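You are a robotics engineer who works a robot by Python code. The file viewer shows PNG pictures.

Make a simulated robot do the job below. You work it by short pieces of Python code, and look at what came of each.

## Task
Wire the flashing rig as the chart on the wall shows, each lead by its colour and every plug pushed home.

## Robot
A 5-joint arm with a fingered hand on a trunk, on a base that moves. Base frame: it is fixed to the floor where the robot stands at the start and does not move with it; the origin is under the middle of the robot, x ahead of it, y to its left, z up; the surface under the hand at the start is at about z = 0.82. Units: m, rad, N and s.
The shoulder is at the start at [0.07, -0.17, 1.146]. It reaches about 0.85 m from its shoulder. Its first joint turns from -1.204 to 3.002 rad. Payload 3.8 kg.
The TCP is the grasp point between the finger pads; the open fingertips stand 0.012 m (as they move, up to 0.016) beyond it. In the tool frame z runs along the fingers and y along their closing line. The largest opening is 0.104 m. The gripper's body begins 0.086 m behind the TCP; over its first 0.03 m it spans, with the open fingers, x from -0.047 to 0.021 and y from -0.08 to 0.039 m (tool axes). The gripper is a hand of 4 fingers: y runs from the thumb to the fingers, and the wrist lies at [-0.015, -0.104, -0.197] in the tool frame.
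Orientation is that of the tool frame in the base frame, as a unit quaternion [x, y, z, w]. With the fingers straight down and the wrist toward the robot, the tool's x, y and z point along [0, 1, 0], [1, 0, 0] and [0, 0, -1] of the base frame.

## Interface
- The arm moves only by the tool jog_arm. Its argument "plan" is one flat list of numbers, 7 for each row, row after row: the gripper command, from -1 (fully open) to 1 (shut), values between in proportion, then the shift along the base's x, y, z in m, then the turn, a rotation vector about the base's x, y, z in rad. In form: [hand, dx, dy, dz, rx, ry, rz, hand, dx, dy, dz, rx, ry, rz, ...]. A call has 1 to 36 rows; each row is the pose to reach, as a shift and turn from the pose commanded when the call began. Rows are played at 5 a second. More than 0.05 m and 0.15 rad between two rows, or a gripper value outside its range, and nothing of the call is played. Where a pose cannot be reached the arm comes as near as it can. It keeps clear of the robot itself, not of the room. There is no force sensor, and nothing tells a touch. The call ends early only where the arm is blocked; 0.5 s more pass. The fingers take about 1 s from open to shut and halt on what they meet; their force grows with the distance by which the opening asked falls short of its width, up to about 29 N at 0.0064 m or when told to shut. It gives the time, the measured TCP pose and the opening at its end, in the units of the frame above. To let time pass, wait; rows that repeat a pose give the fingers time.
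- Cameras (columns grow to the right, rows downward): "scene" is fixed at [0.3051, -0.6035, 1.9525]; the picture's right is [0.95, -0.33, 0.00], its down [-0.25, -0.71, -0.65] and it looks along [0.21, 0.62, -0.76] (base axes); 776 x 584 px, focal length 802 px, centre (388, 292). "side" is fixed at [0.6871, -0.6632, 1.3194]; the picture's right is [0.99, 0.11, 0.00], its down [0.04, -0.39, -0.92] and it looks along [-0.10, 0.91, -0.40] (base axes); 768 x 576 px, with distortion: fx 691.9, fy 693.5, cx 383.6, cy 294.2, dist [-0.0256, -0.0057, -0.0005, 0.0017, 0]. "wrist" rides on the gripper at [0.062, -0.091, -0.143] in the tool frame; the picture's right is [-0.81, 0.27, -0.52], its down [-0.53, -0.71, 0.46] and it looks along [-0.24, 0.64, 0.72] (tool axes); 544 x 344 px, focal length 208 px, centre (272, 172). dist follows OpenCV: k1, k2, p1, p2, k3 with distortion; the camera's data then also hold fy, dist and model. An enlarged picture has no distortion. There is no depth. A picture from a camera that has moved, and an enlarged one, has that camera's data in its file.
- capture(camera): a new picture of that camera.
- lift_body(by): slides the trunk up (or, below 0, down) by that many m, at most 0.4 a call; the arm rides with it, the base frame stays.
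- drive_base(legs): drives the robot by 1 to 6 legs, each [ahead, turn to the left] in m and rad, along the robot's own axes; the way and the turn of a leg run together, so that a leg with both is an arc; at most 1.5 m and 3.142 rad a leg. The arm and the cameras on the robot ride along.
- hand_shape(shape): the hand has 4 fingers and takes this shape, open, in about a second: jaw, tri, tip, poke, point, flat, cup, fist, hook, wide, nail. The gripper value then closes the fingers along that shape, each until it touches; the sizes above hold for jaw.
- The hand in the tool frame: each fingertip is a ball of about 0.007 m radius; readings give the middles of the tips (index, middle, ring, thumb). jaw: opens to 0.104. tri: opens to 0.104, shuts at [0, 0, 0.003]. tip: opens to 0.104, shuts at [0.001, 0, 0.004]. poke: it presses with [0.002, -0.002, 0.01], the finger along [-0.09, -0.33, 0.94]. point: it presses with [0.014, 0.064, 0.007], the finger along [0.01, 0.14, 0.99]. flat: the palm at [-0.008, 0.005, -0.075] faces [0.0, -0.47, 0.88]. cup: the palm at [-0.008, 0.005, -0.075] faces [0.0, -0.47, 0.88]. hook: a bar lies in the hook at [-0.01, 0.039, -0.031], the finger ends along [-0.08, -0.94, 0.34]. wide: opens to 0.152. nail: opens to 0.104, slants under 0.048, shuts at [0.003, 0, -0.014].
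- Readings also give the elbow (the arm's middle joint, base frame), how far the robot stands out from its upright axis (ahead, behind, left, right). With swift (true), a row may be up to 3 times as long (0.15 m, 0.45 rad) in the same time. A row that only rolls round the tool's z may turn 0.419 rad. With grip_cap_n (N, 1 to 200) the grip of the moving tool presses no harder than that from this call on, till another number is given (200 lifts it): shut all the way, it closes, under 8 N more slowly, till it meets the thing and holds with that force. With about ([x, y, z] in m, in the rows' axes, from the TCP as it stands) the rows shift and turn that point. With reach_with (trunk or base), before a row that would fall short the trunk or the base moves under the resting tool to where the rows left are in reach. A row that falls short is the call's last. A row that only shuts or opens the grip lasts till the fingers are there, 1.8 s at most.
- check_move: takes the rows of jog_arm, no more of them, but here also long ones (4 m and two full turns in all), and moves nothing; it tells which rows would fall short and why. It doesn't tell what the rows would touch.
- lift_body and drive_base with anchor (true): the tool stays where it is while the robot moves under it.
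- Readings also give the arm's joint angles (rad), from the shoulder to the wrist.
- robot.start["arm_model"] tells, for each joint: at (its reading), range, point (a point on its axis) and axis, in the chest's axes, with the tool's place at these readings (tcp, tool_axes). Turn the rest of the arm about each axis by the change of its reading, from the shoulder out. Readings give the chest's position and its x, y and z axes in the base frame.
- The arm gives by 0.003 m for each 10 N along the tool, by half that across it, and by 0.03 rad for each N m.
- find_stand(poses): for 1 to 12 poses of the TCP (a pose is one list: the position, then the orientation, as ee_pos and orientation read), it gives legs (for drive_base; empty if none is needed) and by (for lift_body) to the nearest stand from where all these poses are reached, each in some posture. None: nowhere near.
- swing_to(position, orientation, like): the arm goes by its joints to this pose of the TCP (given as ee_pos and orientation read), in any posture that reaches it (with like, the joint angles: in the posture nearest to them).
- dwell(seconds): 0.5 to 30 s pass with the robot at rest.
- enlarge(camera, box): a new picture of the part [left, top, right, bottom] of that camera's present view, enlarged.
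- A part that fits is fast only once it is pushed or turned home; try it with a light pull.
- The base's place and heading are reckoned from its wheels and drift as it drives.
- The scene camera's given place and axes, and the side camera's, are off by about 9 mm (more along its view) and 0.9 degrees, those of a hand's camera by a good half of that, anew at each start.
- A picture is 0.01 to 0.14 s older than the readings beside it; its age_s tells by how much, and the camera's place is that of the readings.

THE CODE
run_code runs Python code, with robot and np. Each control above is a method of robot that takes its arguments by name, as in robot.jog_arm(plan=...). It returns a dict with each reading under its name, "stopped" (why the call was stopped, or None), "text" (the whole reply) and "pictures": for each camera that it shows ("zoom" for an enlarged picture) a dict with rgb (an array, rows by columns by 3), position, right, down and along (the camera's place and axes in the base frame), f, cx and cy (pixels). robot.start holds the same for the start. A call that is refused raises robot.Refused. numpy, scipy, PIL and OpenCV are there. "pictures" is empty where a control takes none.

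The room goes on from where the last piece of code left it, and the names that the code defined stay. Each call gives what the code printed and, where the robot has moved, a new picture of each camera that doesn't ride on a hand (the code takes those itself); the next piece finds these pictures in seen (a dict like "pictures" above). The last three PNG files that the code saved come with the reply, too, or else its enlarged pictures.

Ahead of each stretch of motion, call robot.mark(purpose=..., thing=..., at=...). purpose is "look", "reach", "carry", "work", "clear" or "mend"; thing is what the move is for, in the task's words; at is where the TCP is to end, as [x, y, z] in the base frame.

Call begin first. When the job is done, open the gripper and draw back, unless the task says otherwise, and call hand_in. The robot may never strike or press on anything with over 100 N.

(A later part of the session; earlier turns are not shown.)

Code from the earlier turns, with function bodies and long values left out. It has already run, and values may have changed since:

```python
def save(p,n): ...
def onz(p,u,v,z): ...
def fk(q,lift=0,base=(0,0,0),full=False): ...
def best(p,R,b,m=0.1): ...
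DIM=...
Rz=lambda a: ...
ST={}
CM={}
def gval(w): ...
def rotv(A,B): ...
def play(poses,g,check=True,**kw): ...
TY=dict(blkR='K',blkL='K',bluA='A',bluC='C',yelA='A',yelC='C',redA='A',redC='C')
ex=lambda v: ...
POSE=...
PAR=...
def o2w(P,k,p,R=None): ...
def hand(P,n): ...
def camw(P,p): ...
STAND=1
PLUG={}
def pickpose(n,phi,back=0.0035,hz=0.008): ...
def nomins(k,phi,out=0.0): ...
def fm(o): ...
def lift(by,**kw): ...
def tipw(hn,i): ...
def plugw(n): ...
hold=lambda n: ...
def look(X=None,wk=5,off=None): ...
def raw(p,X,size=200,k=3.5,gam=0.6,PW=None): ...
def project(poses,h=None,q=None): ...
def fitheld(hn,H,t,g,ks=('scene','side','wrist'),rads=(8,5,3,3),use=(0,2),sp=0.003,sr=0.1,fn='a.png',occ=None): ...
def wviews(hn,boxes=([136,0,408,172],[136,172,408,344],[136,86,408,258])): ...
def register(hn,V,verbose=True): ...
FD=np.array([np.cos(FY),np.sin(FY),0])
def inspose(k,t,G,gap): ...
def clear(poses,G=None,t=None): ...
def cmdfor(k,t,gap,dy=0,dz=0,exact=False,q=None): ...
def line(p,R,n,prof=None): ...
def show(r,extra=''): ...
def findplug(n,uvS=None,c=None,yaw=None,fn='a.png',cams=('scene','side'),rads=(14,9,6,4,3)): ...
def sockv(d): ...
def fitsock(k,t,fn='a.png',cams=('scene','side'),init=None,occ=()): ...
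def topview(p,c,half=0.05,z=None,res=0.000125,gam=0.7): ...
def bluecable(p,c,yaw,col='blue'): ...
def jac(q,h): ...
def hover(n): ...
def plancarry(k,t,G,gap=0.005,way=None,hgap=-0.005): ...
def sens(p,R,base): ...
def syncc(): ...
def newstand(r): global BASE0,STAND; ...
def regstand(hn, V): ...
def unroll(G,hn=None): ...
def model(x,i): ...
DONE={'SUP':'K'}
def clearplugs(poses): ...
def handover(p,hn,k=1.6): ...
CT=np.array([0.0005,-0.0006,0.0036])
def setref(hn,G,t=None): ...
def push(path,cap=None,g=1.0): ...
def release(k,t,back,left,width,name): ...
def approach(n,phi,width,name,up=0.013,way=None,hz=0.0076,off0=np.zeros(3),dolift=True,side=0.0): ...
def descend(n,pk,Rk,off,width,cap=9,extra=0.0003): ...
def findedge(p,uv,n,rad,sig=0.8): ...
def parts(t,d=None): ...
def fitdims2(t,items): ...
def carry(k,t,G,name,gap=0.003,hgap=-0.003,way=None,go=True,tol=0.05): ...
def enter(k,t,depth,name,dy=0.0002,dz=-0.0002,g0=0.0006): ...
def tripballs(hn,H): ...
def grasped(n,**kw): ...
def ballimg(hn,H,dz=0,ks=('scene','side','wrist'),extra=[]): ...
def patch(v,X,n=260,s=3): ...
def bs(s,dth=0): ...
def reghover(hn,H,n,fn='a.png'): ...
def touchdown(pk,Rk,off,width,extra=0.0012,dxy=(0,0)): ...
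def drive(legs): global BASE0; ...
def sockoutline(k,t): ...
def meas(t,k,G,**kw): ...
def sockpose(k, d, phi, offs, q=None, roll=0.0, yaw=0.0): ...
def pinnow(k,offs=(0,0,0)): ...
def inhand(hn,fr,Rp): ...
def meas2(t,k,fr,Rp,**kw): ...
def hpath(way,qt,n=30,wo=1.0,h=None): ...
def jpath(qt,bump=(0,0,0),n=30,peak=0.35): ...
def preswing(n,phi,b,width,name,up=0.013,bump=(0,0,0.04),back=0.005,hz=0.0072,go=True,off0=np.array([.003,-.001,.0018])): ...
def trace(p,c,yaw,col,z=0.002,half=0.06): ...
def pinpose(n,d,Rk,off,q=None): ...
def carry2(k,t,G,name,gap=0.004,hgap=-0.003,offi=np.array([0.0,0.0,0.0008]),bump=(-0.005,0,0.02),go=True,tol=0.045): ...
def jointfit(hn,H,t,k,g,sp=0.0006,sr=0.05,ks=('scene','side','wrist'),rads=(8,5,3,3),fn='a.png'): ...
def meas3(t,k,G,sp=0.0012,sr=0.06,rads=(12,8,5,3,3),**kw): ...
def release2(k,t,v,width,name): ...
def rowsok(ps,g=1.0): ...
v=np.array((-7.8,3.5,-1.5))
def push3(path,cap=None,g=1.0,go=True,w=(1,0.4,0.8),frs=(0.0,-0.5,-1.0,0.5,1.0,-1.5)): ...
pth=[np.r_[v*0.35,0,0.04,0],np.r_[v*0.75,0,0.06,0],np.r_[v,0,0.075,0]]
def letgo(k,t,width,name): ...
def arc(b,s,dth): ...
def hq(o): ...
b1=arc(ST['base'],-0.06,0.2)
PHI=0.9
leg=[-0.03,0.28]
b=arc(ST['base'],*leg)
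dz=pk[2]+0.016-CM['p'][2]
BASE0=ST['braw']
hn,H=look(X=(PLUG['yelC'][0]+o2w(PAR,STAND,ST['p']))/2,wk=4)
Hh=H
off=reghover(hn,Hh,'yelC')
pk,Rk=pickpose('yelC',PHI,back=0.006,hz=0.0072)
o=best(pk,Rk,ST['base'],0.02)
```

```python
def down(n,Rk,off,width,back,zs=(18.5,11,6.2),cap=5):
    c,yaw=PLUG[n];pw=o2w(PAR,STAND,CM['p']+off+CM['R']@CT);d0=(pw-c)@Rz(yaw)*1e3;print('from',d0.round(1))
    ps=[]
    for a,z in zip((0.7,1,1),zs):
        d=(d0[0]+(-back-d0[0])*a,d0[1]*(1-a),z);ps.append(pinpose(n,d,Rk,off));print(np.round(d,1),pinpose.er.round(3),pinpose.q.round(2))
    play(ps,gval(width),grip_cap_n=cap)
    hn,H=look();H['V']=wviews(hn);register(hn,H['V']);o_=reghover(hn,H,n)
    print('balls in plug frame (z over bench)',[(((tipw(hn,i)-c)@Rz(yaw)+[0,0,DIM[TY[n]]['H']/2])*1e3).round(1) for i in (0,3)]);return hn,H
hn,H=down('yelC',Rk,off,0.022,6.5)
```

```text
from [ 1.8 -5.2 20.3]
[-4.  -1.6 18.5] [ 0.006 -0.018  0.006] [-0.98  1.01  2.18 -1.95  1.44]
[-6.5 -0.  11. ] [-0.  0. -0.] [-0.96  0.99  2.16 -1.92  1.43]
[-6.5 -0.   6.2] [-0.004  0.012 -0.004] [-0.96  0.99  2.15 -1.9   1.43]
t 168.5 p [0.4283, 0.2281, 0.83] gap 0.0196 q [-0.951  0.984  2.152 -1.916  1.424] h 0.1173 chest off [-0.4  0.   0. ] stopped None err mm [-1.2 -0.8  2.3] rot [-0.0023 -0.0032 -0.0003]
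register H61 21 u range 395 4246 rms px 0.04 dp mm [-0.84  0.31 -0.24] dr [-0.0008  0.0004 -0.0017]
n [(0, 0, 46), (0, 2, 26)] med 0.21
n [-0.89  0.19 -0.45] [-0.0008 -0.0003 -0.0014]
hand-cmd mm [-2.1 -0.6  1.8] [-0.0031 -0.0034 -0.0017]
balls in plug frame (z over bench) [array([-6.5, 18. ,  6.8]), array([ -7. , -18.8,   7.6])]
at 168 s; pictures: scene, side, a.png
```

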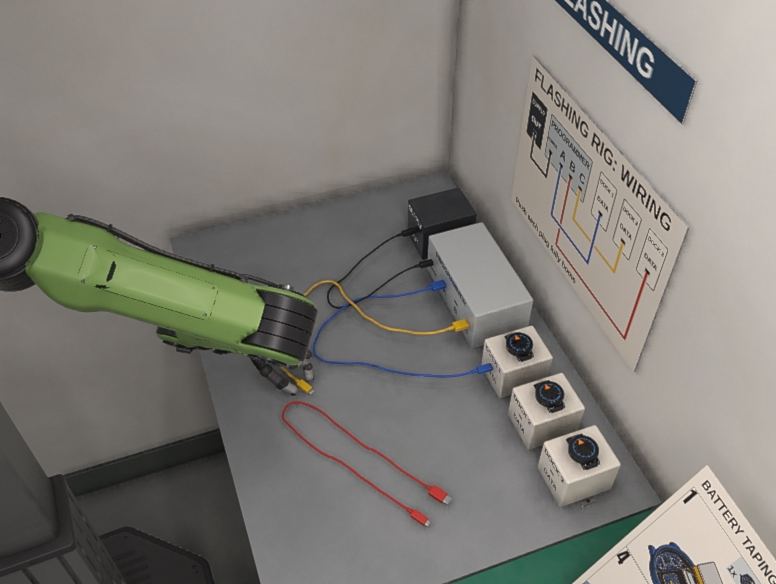

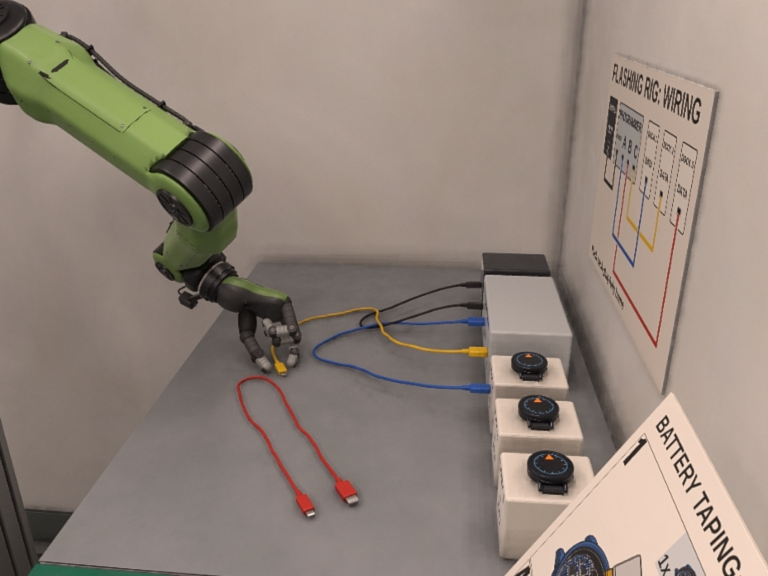

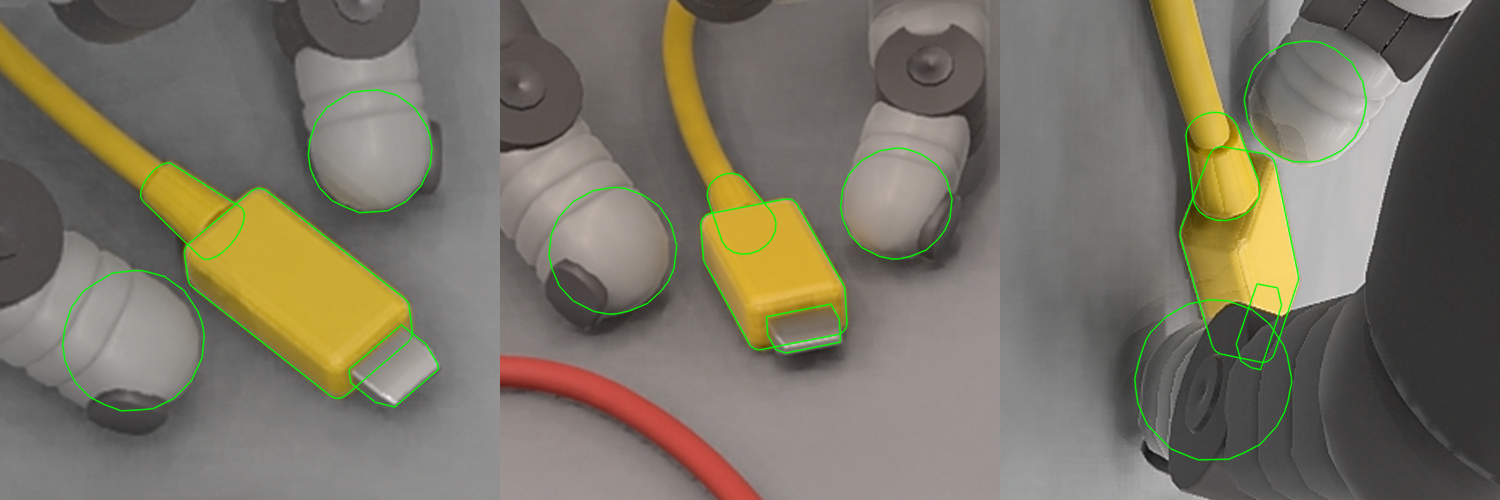

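```python
play(hold(2),[1.0,1.0],grip_cap_n=5)
hn,Hg,G=grasped('yelC')
robot.mark(purpose="carry",thing="narrow yellow plug",at=inspose('D2','C',G,0.004)[0].tolist())
play(project([(CM['p']+np.array(d),CM['R']) for d in ([0,0,.003],[0,0,.008],[0,0,.013])]),1.0)
hn,H=look();H['V']=wviews(hn);register(hn,H['V']);G=fitheld(hn,H,'C',G,use=(0,2),sp=.0015,sr=.08,rads=(12,8,5,3,3))
print(POSE[hn]['tips'][[0,3]],POSE[hn]['gap']);hp,hR=hand(PAR,hn)
save(np.hstack([raw(H[k],hp+hR@CT,200,3) for k in('scene','side')]),'b.png')
```

```text
t 169.4 p [0.4276, 0.2288, 0.8298] gap 0.001 q [-0.951  0.988  2.154 -1.916  1.429] h 0.1172 chest off [-0.5  0.4  0.2] stopped None err mm [-1.9 -0.1  2.1] rot [ 0.0002 -0.0077 -0.0009]
register H62 23 u range 395 4246 rms px 0.05 dp mm [0.76 0.43 0.24] dr [-0.0011 -0.0005  0.0003]
n [(0, 0, 34), (0, 2, 22), (1, 0, 32), (1, 2, 13), (2, 0, 16), (2, 2, 20)] med 0.32
delta mm [-0.37  1.14  0.08] rad [-0.03   0.007 -0.068] sd [0.13 0.06 0.08] [0.016 0.006 0.004]
plug world rpy [-0.03   0.006 -1.127] front [0.4464 0.1991 0.8235] pinch in plug [-19.4  -2.6   3.7]
plug height 3.7986409911121566
t 170.7 p [0.4303, 0.2263, 0.8393] gap 0.006 q [-0.986  1.019  2.189 -1.937  1.463] h 0.1171 chest off [ 0.3  0.2 -0.1] stopped None err mm [ 0.8 -2.6 -1.4] rot [0.0029 0.0015 0.0017]
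register H63 22 u range 345 4246 rms px 0.05 dp mm [-1.7   1.05  0.15] dr [ 0.0015 -0.001  -0.0003]
n [(0, 0, 33), (0, 2, 16), (1, 0, 29), (1, 2, 8), (2, 0, 14), (2, 2, 19)] med 0.47
delta mm [-0.21 -1.18 -0.19] rad [-0.001 -0.002  0.058] sd [0.14 0.06 0.09] [0.017 0.006 0.006]
plug world rpy [-0.014 -0.001 -1.054] front [0.4465 0.1973 0.8329] pinch in plug [-19.2  -1.1   3.9]
[[ 0.0008  0.0119  0.0047]
 [ 0.0003 -0.0111  0.0033]] 0.006
at 171 s; pictures: scene, side, a.png, b.png
```

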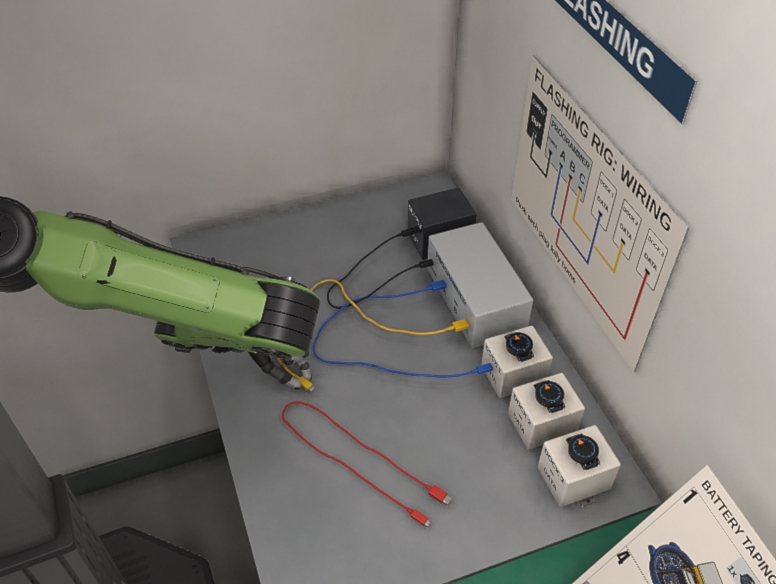

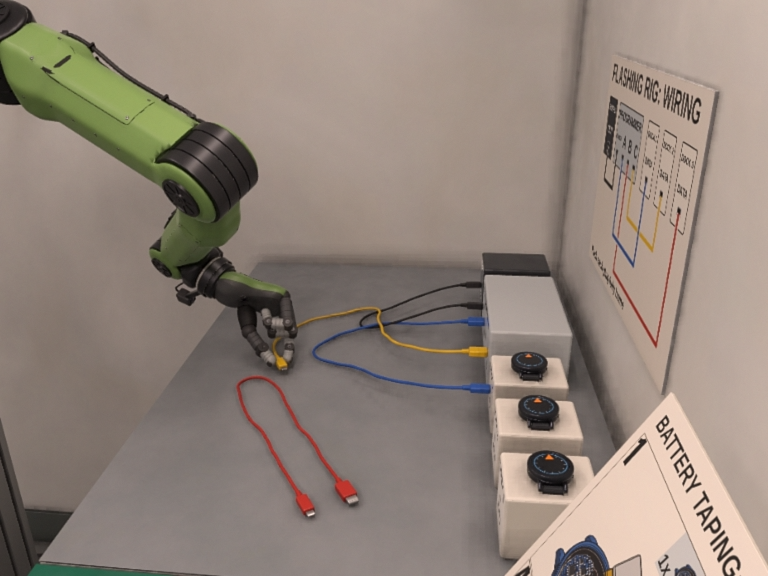

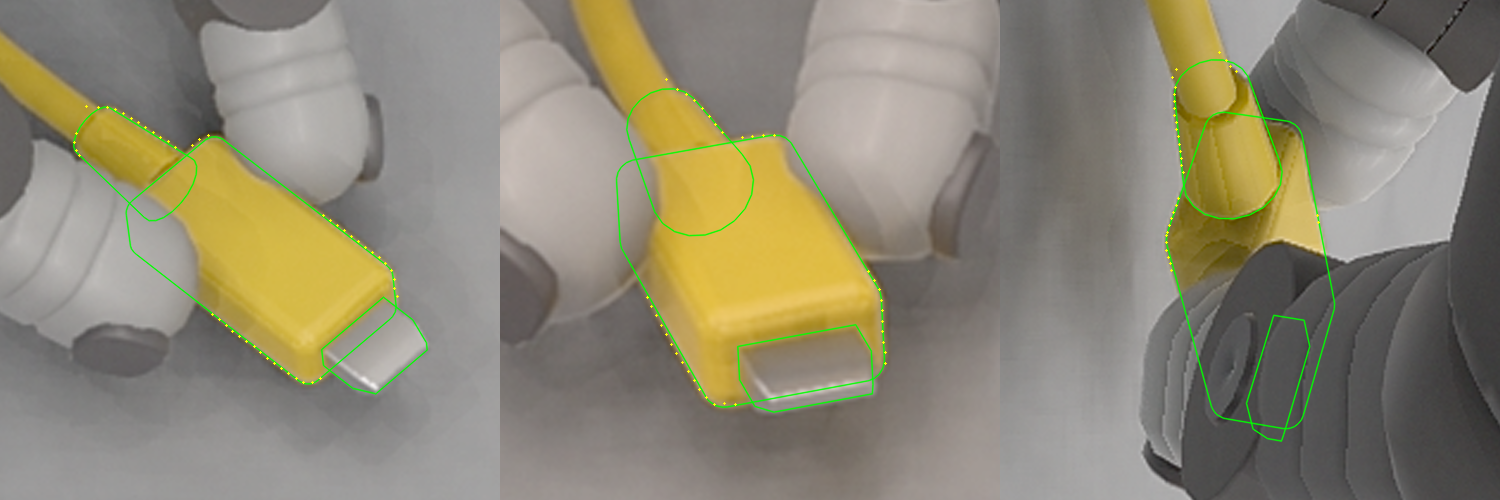

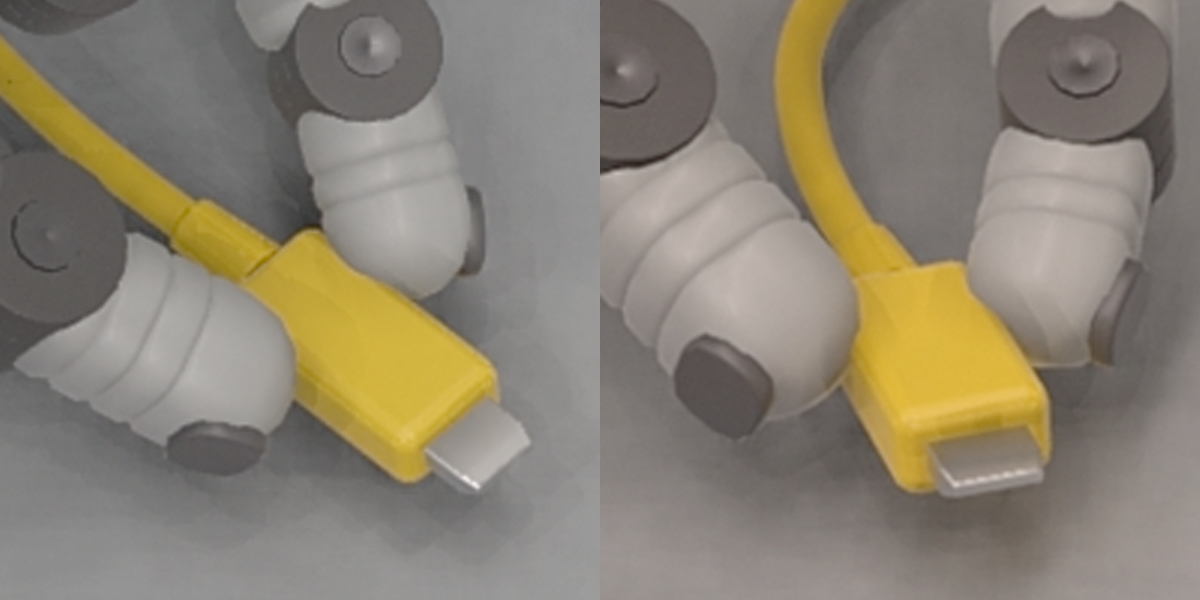

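```python
Sc=camw(PAR,dict(cam='scene',f=802.3,cx=388.,cy=292.))
pts=np.array([onz(Sc,u,v,0.822) for u,v in [(430,487),(400,468),(375,450),(350,432),(325,417),(305,405),(290,403),(283,412),(288,428),(303,440),(320,452),(340,465),(365,482),(390,497),(410,510)]])
print('lead length',np.linalg.norm(np.diff(pts,axis=0),axis=1).sum())
Gs=(G[0]+G[1]@[0,0,0.0013],G[1]@ex(np.array([0,-0.07,0])))  # expected sag
for s,dth in ((-0.22,-0.22),(-0.24,-0.2),(-0.27,-0.18),(-0.24,-0.25),(-0.22,-0.28),(-0.27,-0.22)):
    b=arc(ST['base'],s,dth);pm,Rm=inspose('D2','C',Gs,-0.005);o=best(pm,Rm,b,0.03)
    pl=fk(ST['q'],o['h'] if o else 0.2,b)[0]
    print(s,dth,b.round(3),hq(o),sens(pm,Rm,b),'plug after drive',pl.round(2),'dist',np.linalg.norm(pl-[0.70,0.23,0.865]).round(2))
```

```text
lead length 0.5764065256081725
-0.22 -0.22 [-0.07  -0.087  1.436] 0.260 q1 -0.20 q4 0.35 q6  0.59 (np.float64(0.26), array([-1.36,  0.04]), array([-0.066, -0.135, -0.191]), 'rad/10mm 0.056') plug after drive [ 0.43 -0.1   0.98] dist 0.44
-0.24 -0.2 [-0.068 -0.107  1.456] 0.262 q1 -0.18 q4 0.35 q6  0.57 (np.float64(0.262), array([-1.36, -0.  ]), array([-0.057, -0.139, -0.187]), 'rad/10mm 0.057') plug after drive [ 0.43 -0.11  0.99] dist 0.45
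-0.27 -0.18 [-0.066 -0.137  1.476] 0.263 q1 -0.17 q4 0.39 q6  0.50 (np.float64(0.263), array([-1.42, -0.12]), array([-0.023, -0.175, -0.191]), 'rad/10mm 0.055') plug after drive [ 0.44 -0.13  0.99] dist 0.46
-0.24 -0.25 [-0.074 -0.107  1.406] 0.246 q1 -0.25 q4 0.54 q6  0.45 (np.float64(0.246), array([-1.57, -0.24]), array([ 0.045, -0.269, -0.219]), 'rad/10mm 0.045') plug after drive [ 0.43 -0.14  0.97] dist 0.47
-0.22 -0.28 [-0.077 -0.087  1.376] 0.240 q1 -0.28 q4 0.58 q6  0.46 (np.float64(0.24), array([-1.58, -0.22]), array([ 0.047, -0.272, -0.221]), 'rad/10mm 0.045') plug after drive [ 0.42 -0.13  0.96] dist 0.46
-0.27 -0.22 [-0.071 -0.137  1.436] 0.248 q1 -0.23 q4 0.55 q6  0.40 (np.float64(0.248), array([-1.63, -0.33]), array([ 0.073, -0.298, -0.221]), 'rad/10mm 0.043') plug after drive [ 0.43 -0.15  0.97] dist 0.48
at 171 s; pictures: none, as the robot has not moved
```

```python
leg=[-0.22,-0.28]
lift(0.236-ST['h'])
r=drive([leg])
hn,H=look();H['V']=wviews(hn);regstand(hn,H['V']);register(hn,H['V'])
G=fitheld(hn,H,'C',G,use=(0,2),sp=.0015,sr=.12,rads=(16,12,8,5,3,3));print(POSE[hn]['tips'][[0,3]],POSE[hn]['gap'])
r=robot.capture(camera='wrist');print(r.get('chest position'),r.get('ee_pos'),ST['p'],ST['braw'])
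```

```text
t 172.5 p [0.4303, 0.2278, 0.9575] gap 0.006 q [-0.99   1.025  2.194 -1.946  1.466] h 0.2332 chest off [0.7 0.6 0. ] stopped None err mm [ 0.8 -1.1 -2.1] rot [ 0.0018 -0.0041  0.0037]
None [-0.0732, -0.0746, 1.387] 174.8
cmd - reading mm [-0.  -1.  -1.4]
stand [ 0.0076 -0.0214 -0.0236] change [ 0.0029 -0.0053  0.0016] n 16 rms 0.04 [ 0.0001 -0.0001 -0.     -0.0009 -0.0004 -0.0003]
register H64 16 u range 3244 4246 rms px 0.04 dp mm [ 0.05 -0.09 -0.01] dr [-0.0009 -0.0004 -0.0003]
n [(0, 0, 45), (0, 2, 0), (1, 0, 51), (1, 2, 15), (2, 0, 16), (2, 2, 22)] med 0.42
delta mm [ 0.01  0.51 -0.16] rad [ 0.016 -0.049 -0.025] sd [0.12 0.03 0.06] [0.015 0.004 0.003]
plug world rpy [ 0.005 -0.054 -1.349] front [ 0.4321 -0.1539  0.9535] pinch in plug [-19.   -1.7   4.4]
[[ 0.0008  0.0119  0.0047]
 [ 0.0003 -0.0111  0.0033]] 0.006
None None [ 0.4247 -0.1161  0.9595] (np.float64(-0.07487716), np.float64(-0.07642088), np.float64(1.38401091656694))
at 175 s; pictures: scene, side, a.png
```

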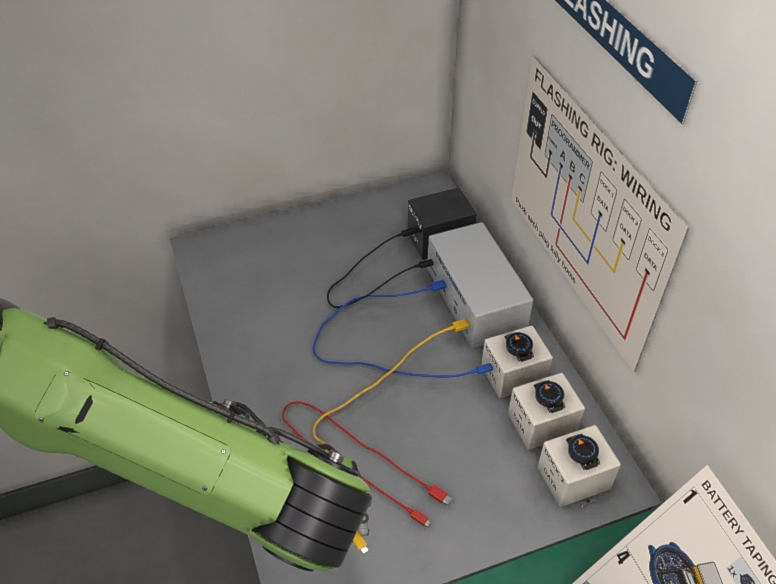

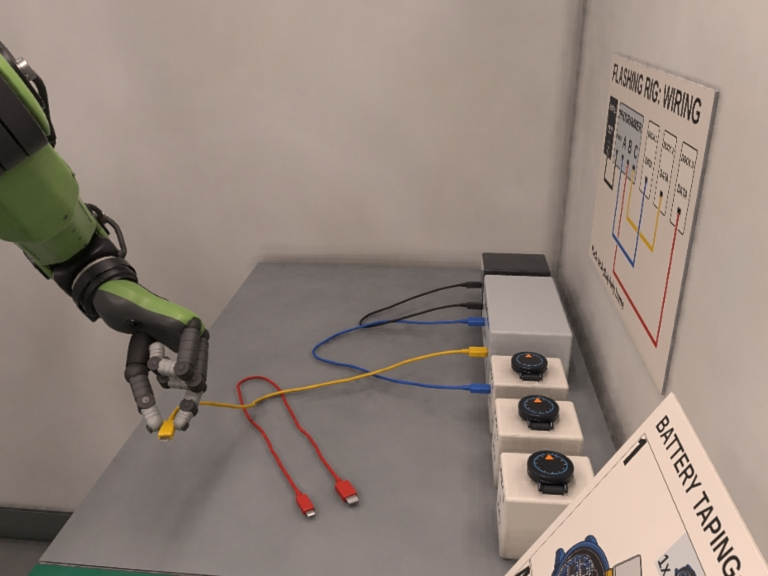

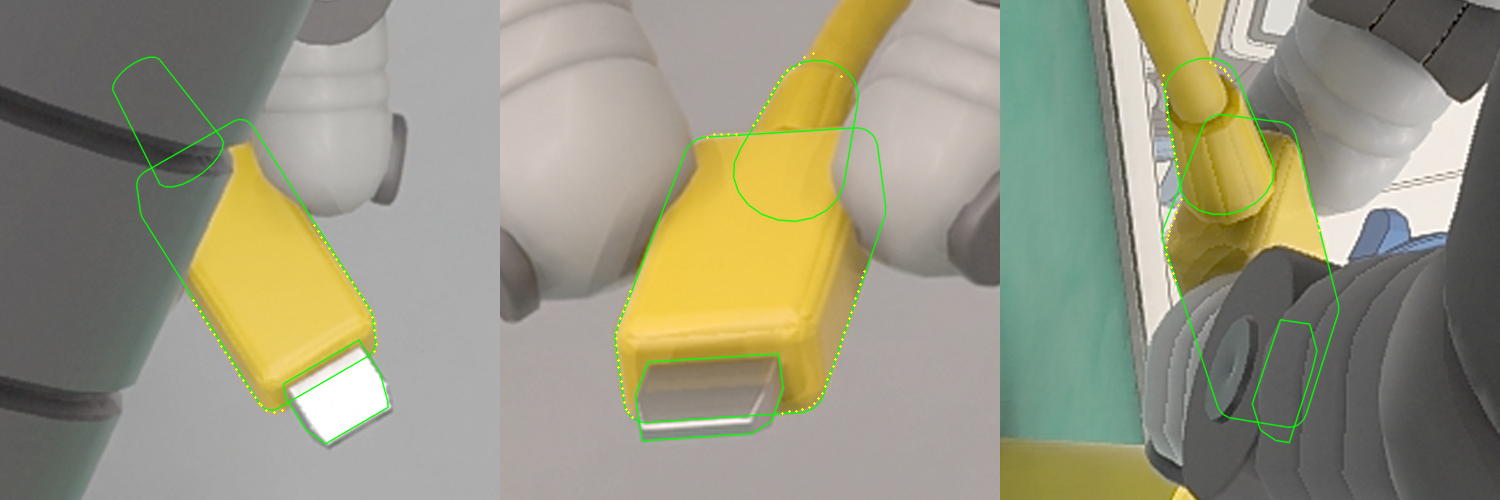

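```python
PAR['st%d'%STAND][1]+=0.004
BASE0=(BASE0[0]-0.0008,BASE0[1]-0.002,BASE0[2]);ST['base']=BASE0
poses=carry2('D2','C',G,'narrow yellow plug',bump=(-0.028,-0.015,0.018),gap=0.005,hgap=-0.005,offi=np.array([-0.001,-0.001,0.0008]))
print(rowsok(poses))
```

```text
([-0.26, 0.93, 0.51, 0.52, 0.07], 0.248) dh 0.01537018029872017 (np.float64(0.25), array([-1.48, -0.11]), array([ 0.002, -0.22 , -0.218]), 'rad/10mm 0.048')
t 175.5 p [0.4248, -0.1178, 0.9724] gap 0.006 q [-0.986  1.021  2.19  -1.943  1.463] h 0.2487 chest off [-0.6  1.4 -0.2] stopped None err mm [ 0.1 -0.7 -1.1] rot [ 0.0002  0.0032 -0.0001]
16 er [-0.0056  0.0318  0.0282] step 0.09976554662761072 ((np.float64(0.0042), 15, 21, 3), (np.float64(0.0203), 11, 21)) (0.0674, 15, 7, 'D1')
[[ 0.437 -0.147  0.96  -0.025 -0.048 -1.298]
 [ 0.448 -0.14   0.945 -0.077 -0.04  -1.237]
 [ 0.465 -0.128  0.927 -0.145 -0.027 -1.141]
 [ 0.483 -0.117  0.91  -0.203 -0.011 -1.04 ]
 [ 0.502 -0.106  0.896 -0.252  0.008 -0.935]
 [ 0.522 -0.094  0.884 -0.291  0.029 -0.828]
 [ 0.543 -0.083  0.874 -0.321  0.053 -0.719]
 [ 0.565 -0.071  0.865 -0.339  0.081 -0.608]
 [ 0.588 -0.059  0.857 -0.344  0.113 -0.496]
 [ 0.613 -0.046  0.851 -0.33   0.149 -0.384]
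 [ 0.639 -0.032  0.846 -0.286  0.183 -0.274]
 [ 0.669 -0.018  0.844 -0.206  0.195 -0.175]
 [ 0.696 -0.004  0.846 -0.12   0.17  -0.083]
 [ 0.717  0.006  0.852 -0.052  0.11   0.001]
 [ 0.728  0.011  0.859 -0.018  0.059  0.052]
 [ 0.732  0.014  0.863 -0.004  0.032  0.077]]
(True, 'every row is in reach\nfingertips at the last pose, as now bent (base frame): [[0.708, 0.043, 0.867], [0.673, 0')
at 176 s; pictures: scene, side
```

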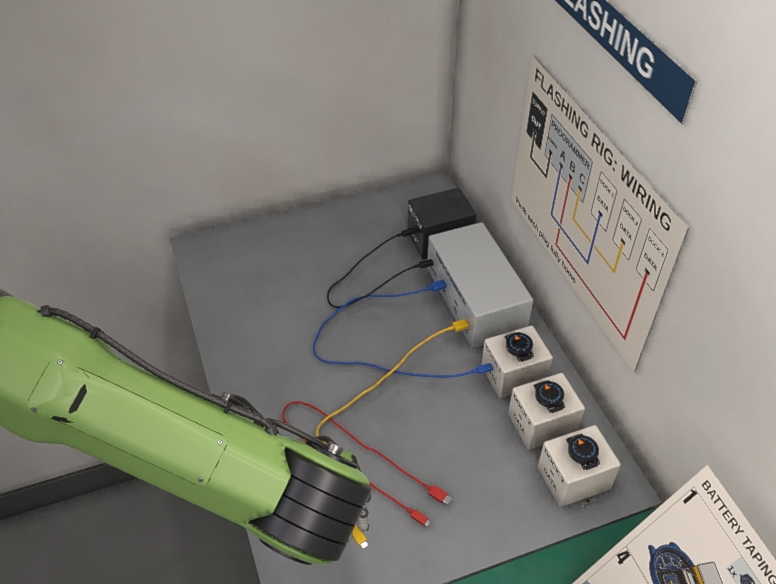

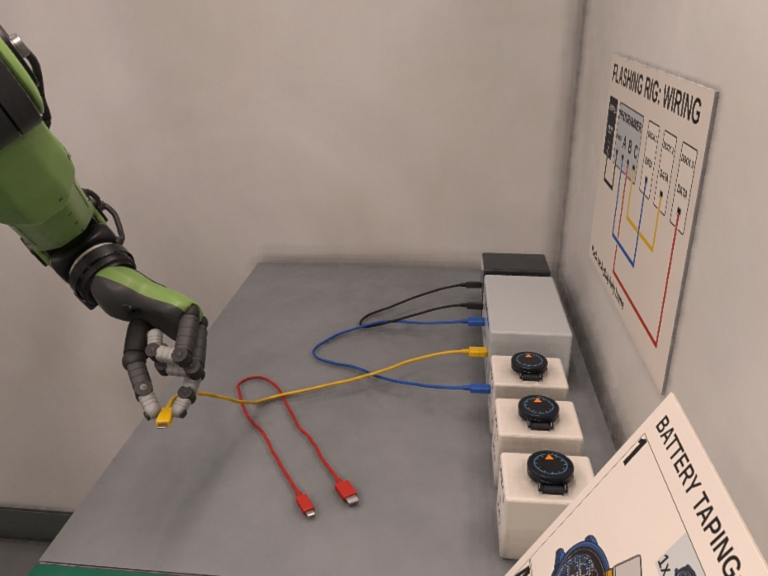

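```python
poses=carry2('D2','C',G,'narrow yellow plug',bump=(-0.03,0.02,0.055),gap=0.005,hgap=-0.005,offi=np.array([-0.001,-0.001,0.0008]))
assert clear(poses,G,'C')[0][0]>0.003 and clearplugs(poses)[0]>0.01
play(poses,1.0);BASE0=ST['braw'];ST['base']=BASE0
hn,H=look();H['V']=wviews(hn,([120,0,392,172],[120,172,392,344]));regstand(hn,H['V']);register(hn,H['V'])
G=jointfit(hn,H,'C','D2',G,sp=0.001,sr=0.07,rads=(16,12,8,5,3,3))
save(np.hstack([raw(H[c],PAR['XD2']-0.012*FD,220,3.2,PW=[sockoutline('D2','C')]) for c in('scene','side')]),'b.png');print(POSE[hn]['tips'][[0,3]])
```

```text
([-0.26, 0.93, 0.51, 0.52, 0.07], 0.248) dh -0.0009298197012798104 (np.float64(0.25), array([-1.48, -0.11]), array([ 0.002, -0.22 , -0.218]), 'rad/10mm 0.048')
17 er [-0.0056  0.0318  0.0282] step 0.13104914039370474 ((np.float64(0.0042), 16, 21, 3), (np.float64(0.037), 14, 21)) (0.0634, 14, 7, 'D1')
[[ 0.436 -0.145  0.964 -0.021 -0.05  -1.292]
 [ 0.445 -0.133  0.958 -0.066 -0.049 -1.22 ]
 [ 0.459 -0.116  0.95  -0.127 -0.046 -1.11 ]
 [ 0.474 -0.1    0.943 -0.181 -0.043 -0.997]
 [ 0.49  -0.084  0.936 -0.231 -0.041 -0.882]
 [ 0.507 -0.069  0.93  -0.278 -0.038 -0.765]
 [ 0.525 -0.055  0.924 -0.321 -0.034 -0.648]
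 [ 0.544 -0.041  0.918 -0.362 -0.026 -0.53 ]
 [ 0.564 -0.028  0.912 -0.397 -0.012 -0.412]
 [ 0.587 -0.015  0.904 -0.425  0.014 -0.295]
 [ 0.61  -0.005  0.896 -0.433  0.058 -0.181]
 [ 0.634  0.004  0.886 -0.392  0.129 -0.089]
 [ 0.657  0.009  0.876 -0.287  0.185 -0.052]
 [ 0.683  0.013  0.866 -0.163  0.189 -0.022]
 [ 0.712  0.014  0.86  -0.059  0.13   0.024]
 [ 0.727  0.014  0.861 -0.017  0.066  0.058]
 [ 0.732  0.014  0.863 -0.004  0.032  0.077]]
t 179.4 p [0.7067, 0.0308, 0.8695] gap 0.0049 q [-0.319  0.946  0.571  0.515  0.108] h 0.2477 chest off [-0.1  1.9 -0.1] stopped None err mm [ 0.4 -0.1 -1.5] rot [0.0015 0.0023 0.0014]
stand [ 0.0075 -0.0178 -0.0256] change [-0.0001 -0.0003 -0.002 ] n 6 rms 0.05 [-0.     -0.      0.0007  0.0011 -0.0004 -0.0001]
register H65 10 u range 1197 3544 rms px 0.05 dp mm [-0.03 -0.01  0.73] dr [ 0.0011 -0.0001 -0.0004]
n [(0, 0, 30), (0, 2, 0), (1, 0, 47), (2, 0, 17), (2, 2, 23)] med 0.24
in-hand change [0.73 0.17 0.16] [ 0.01  -0.003 -0.013] n [0.06 0.03 0.65] [ 0.0014 -0.0003 -0.0002] pinch [-19.7  -1.9   4.3]
>> tip along -3.40 left 1.04 up -2.39 | front along -9.90 left 0.95 up -2.19 | rpy [0.009 0.031 0.015]
hand-cmd mm [ 0.5 -0.  -0.8]
[[ 0.0004  0.0128  0.0048]
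 [ 0.0005 -0.0114  0.0033]]
at 179 s; pictures: scene, side, a.png, b.png
```

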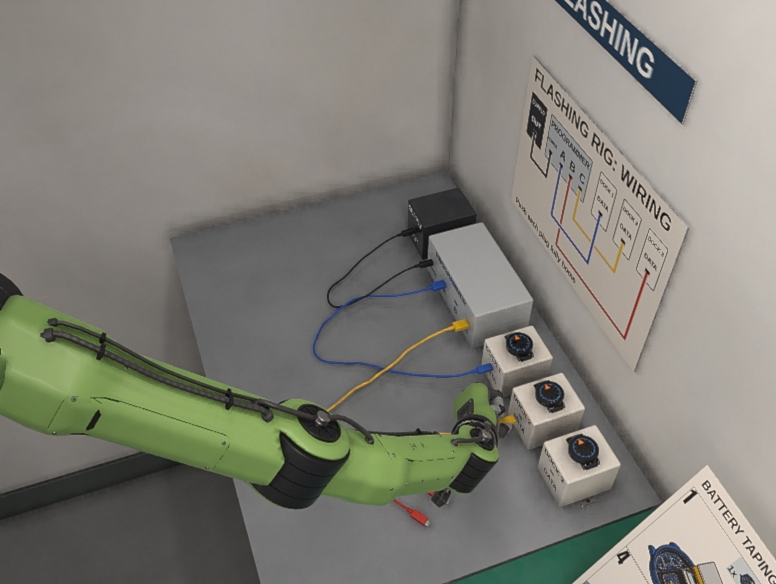

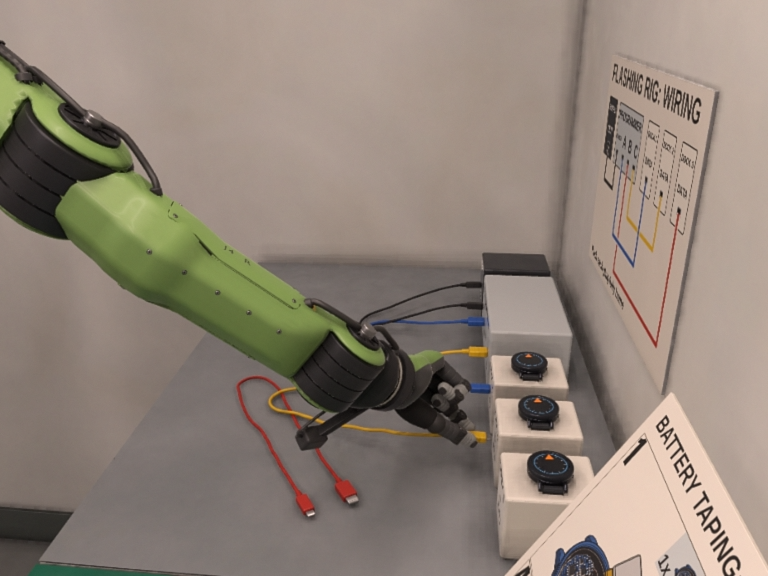

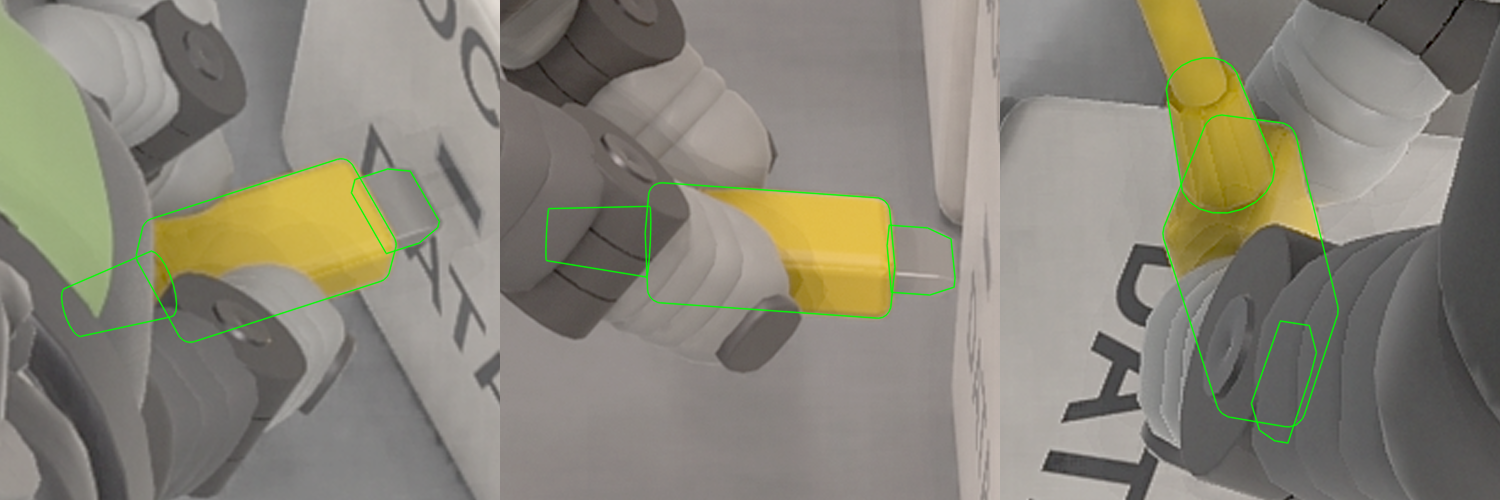

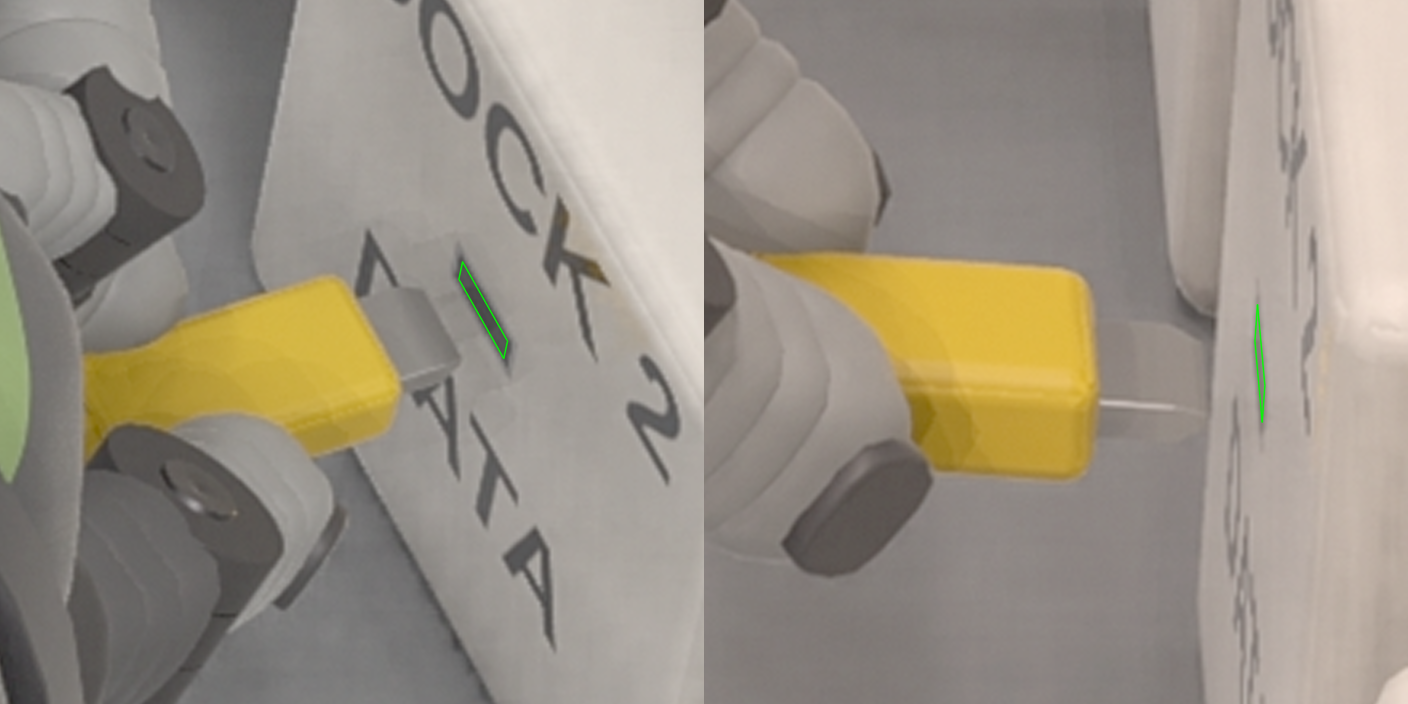

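```python
robot.mark(purpose='work',thing='narrow yellow plug into DOCK 2',at=cmdfor('D2','C',-DIM['C']['nl'],exact=True)[0].tolist())
pa,Ra=cmdfor('D2','C',0.001,-0.0004,0.0);print(((pa-CM['p'])*1e3).round(1),rotv(Ra,CM['R']).round(3),cmdfor.er.round(3))
play(project(line(pa,Ra,2,[0.6,1.0]))[:1]+[(pa,Ra)],1.0,grip_cap_n=9)
hn,H,G=meas3('C','D2',G)
```

```text
[ 2.4 -1.5  2.2] [-0.011 -0.008  0.008] [-0.004  0.024  0.022]
t 180.2 p [0.7084, 0.0279, 0.8725] gap 0.0034 q [-0.326  0.953  0.574  0.511  0.103] h 0.2477 chest off [-0.2  0.2  0. ] stopped None err mm [-0.3 -1.5 -0.7] rot [0.0034 0.0008 0.0001]
register H66 12 u range 1085 3544 rms px 0.04 dp mm [0.17 1.3  0.31] dr [-0.0002 -0.0001 -0.0028]
n [(0, 0, 30), (0, 2, 1), (1, 0, 47), (2, 0, 15), (2, 2, 20)] med 0.22
in-hand change [ 0.14  0.25 -0.01] [-0.007  0.013  0.005] n [0.53 1.48 0.13] [ 0.0003 -0.0001 -0.0017] pinch [-19.9  -2.1   4.2]
>> tip along -1.12 left -0.08 up -0.01 | front along -7.62 left -0.23 up 0.23 | rpy [-0.009  0.036  0.025]
hand-cmd mm [ 0.2 -0.  -0.6]
[[0.0004, 0.0128, 0.0048], [0.0002, -0.0102, 0.0029]] balls [[-27.2, 10.6, 4.5], [-27.0, -12.4, 5.8]]
at 180 s; pictures: scene, side, a.png, b.png
```

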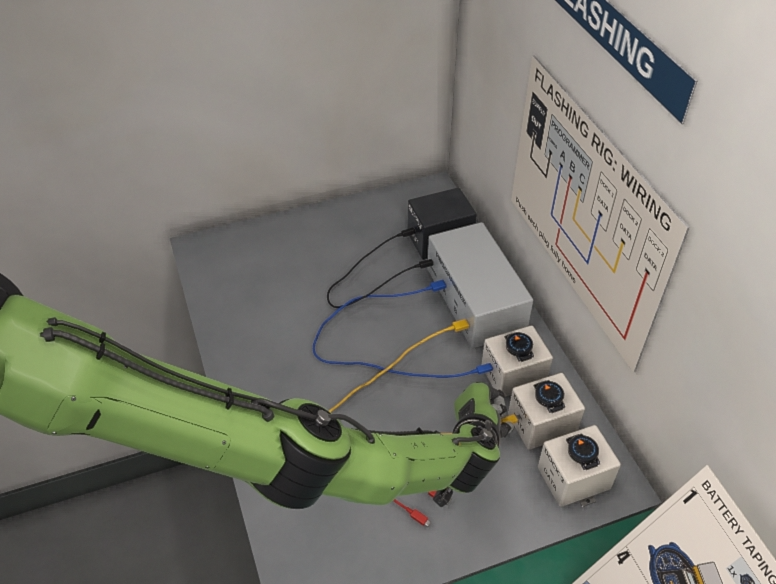

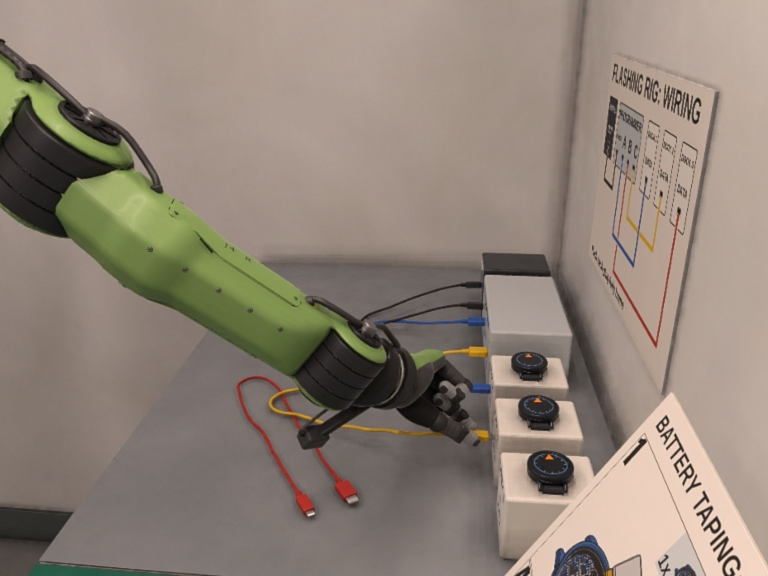

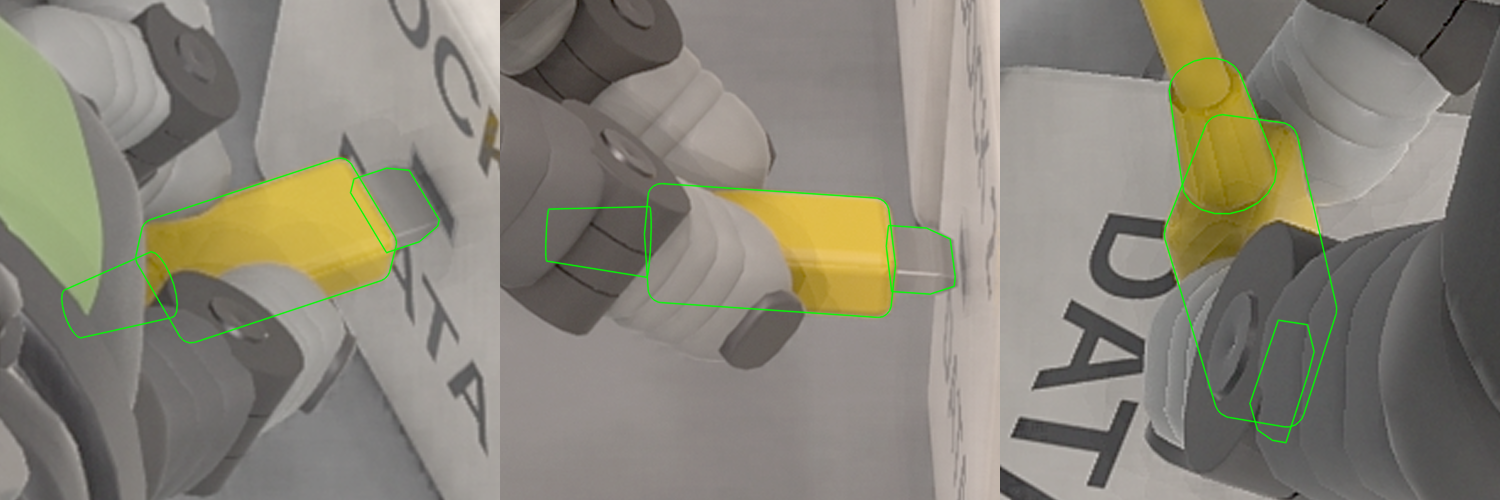

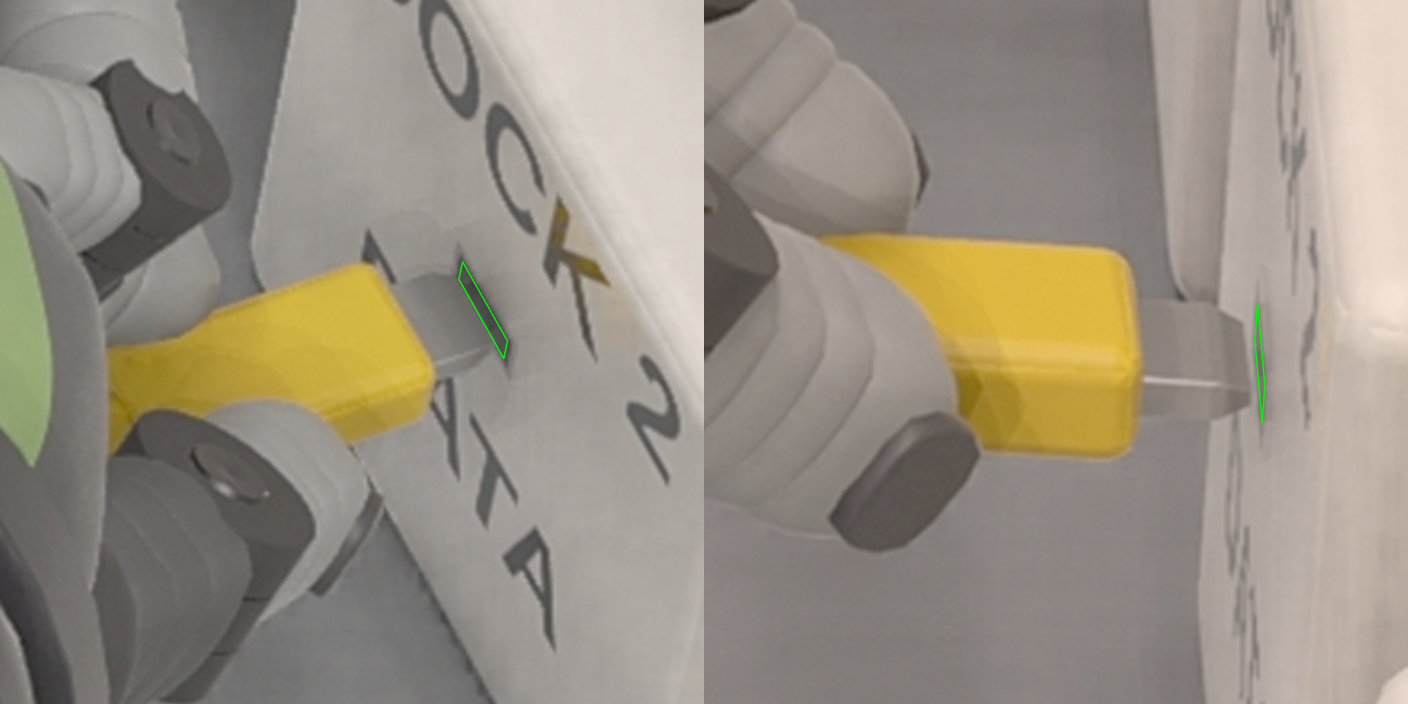

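```python
push3([(2.0,-0.1,-0.15),(4.0,-0.4,-0.3),(6.0,-1.0,-0.3)],cap=14)
hn,H,G=meas3('C','D2',G,sp=0.002)
```

```text
0.0 True turn [ 0.    -0.031 -0.008] [-0.28  0.94  0.52  0.53  0.06] 
t 181.3 p [0.7124, 0.0306, 0.8723] gap 0.005 q [-0.283  0.939  0.529  0.524  0.059] h 0.2479 chest off [-2.7  0.7  0.1] stopped None err mm [-2.3  1.9 -0.5] rot [ 0.0029  0.0041 -0.0013]
register H67 13 u range 1085 3544 rms px 0.05 dp mm [ 0.46 -0.38  0.48] dr [-0.0014 -0.0007 -0.001 ]
n [(0, 0, 29), (0, 2, 2), (1, 0, 41), (2, 0, 11), (2, 2, 22)] med 0.24
in-hand change [-1.73  0.37  0.08] [ 0.001  0.049 -0.029] n [ 0.45 -0.4   0.49] [-0.0014 -0.0012 -0.001 ] pinch [-18.3  -2.5   4.1]
>> tip along 1.33 left -0.04 up -0.09 | front along -5.16 left 0.04 up 0.28 | rpy [-0.012  0.056 -0.013]
hand-cmd mm [-1.9  1.5 -0. ]
[[0.0004, 0.0128, 0.0048], [0.001, -0.0086, 0.0036]] balls [[-23.0, 11.2, 4.7], [-23.2, -10.2, 5.0]]
at 181 s; pictures: scene, side, a.png, b.png
```

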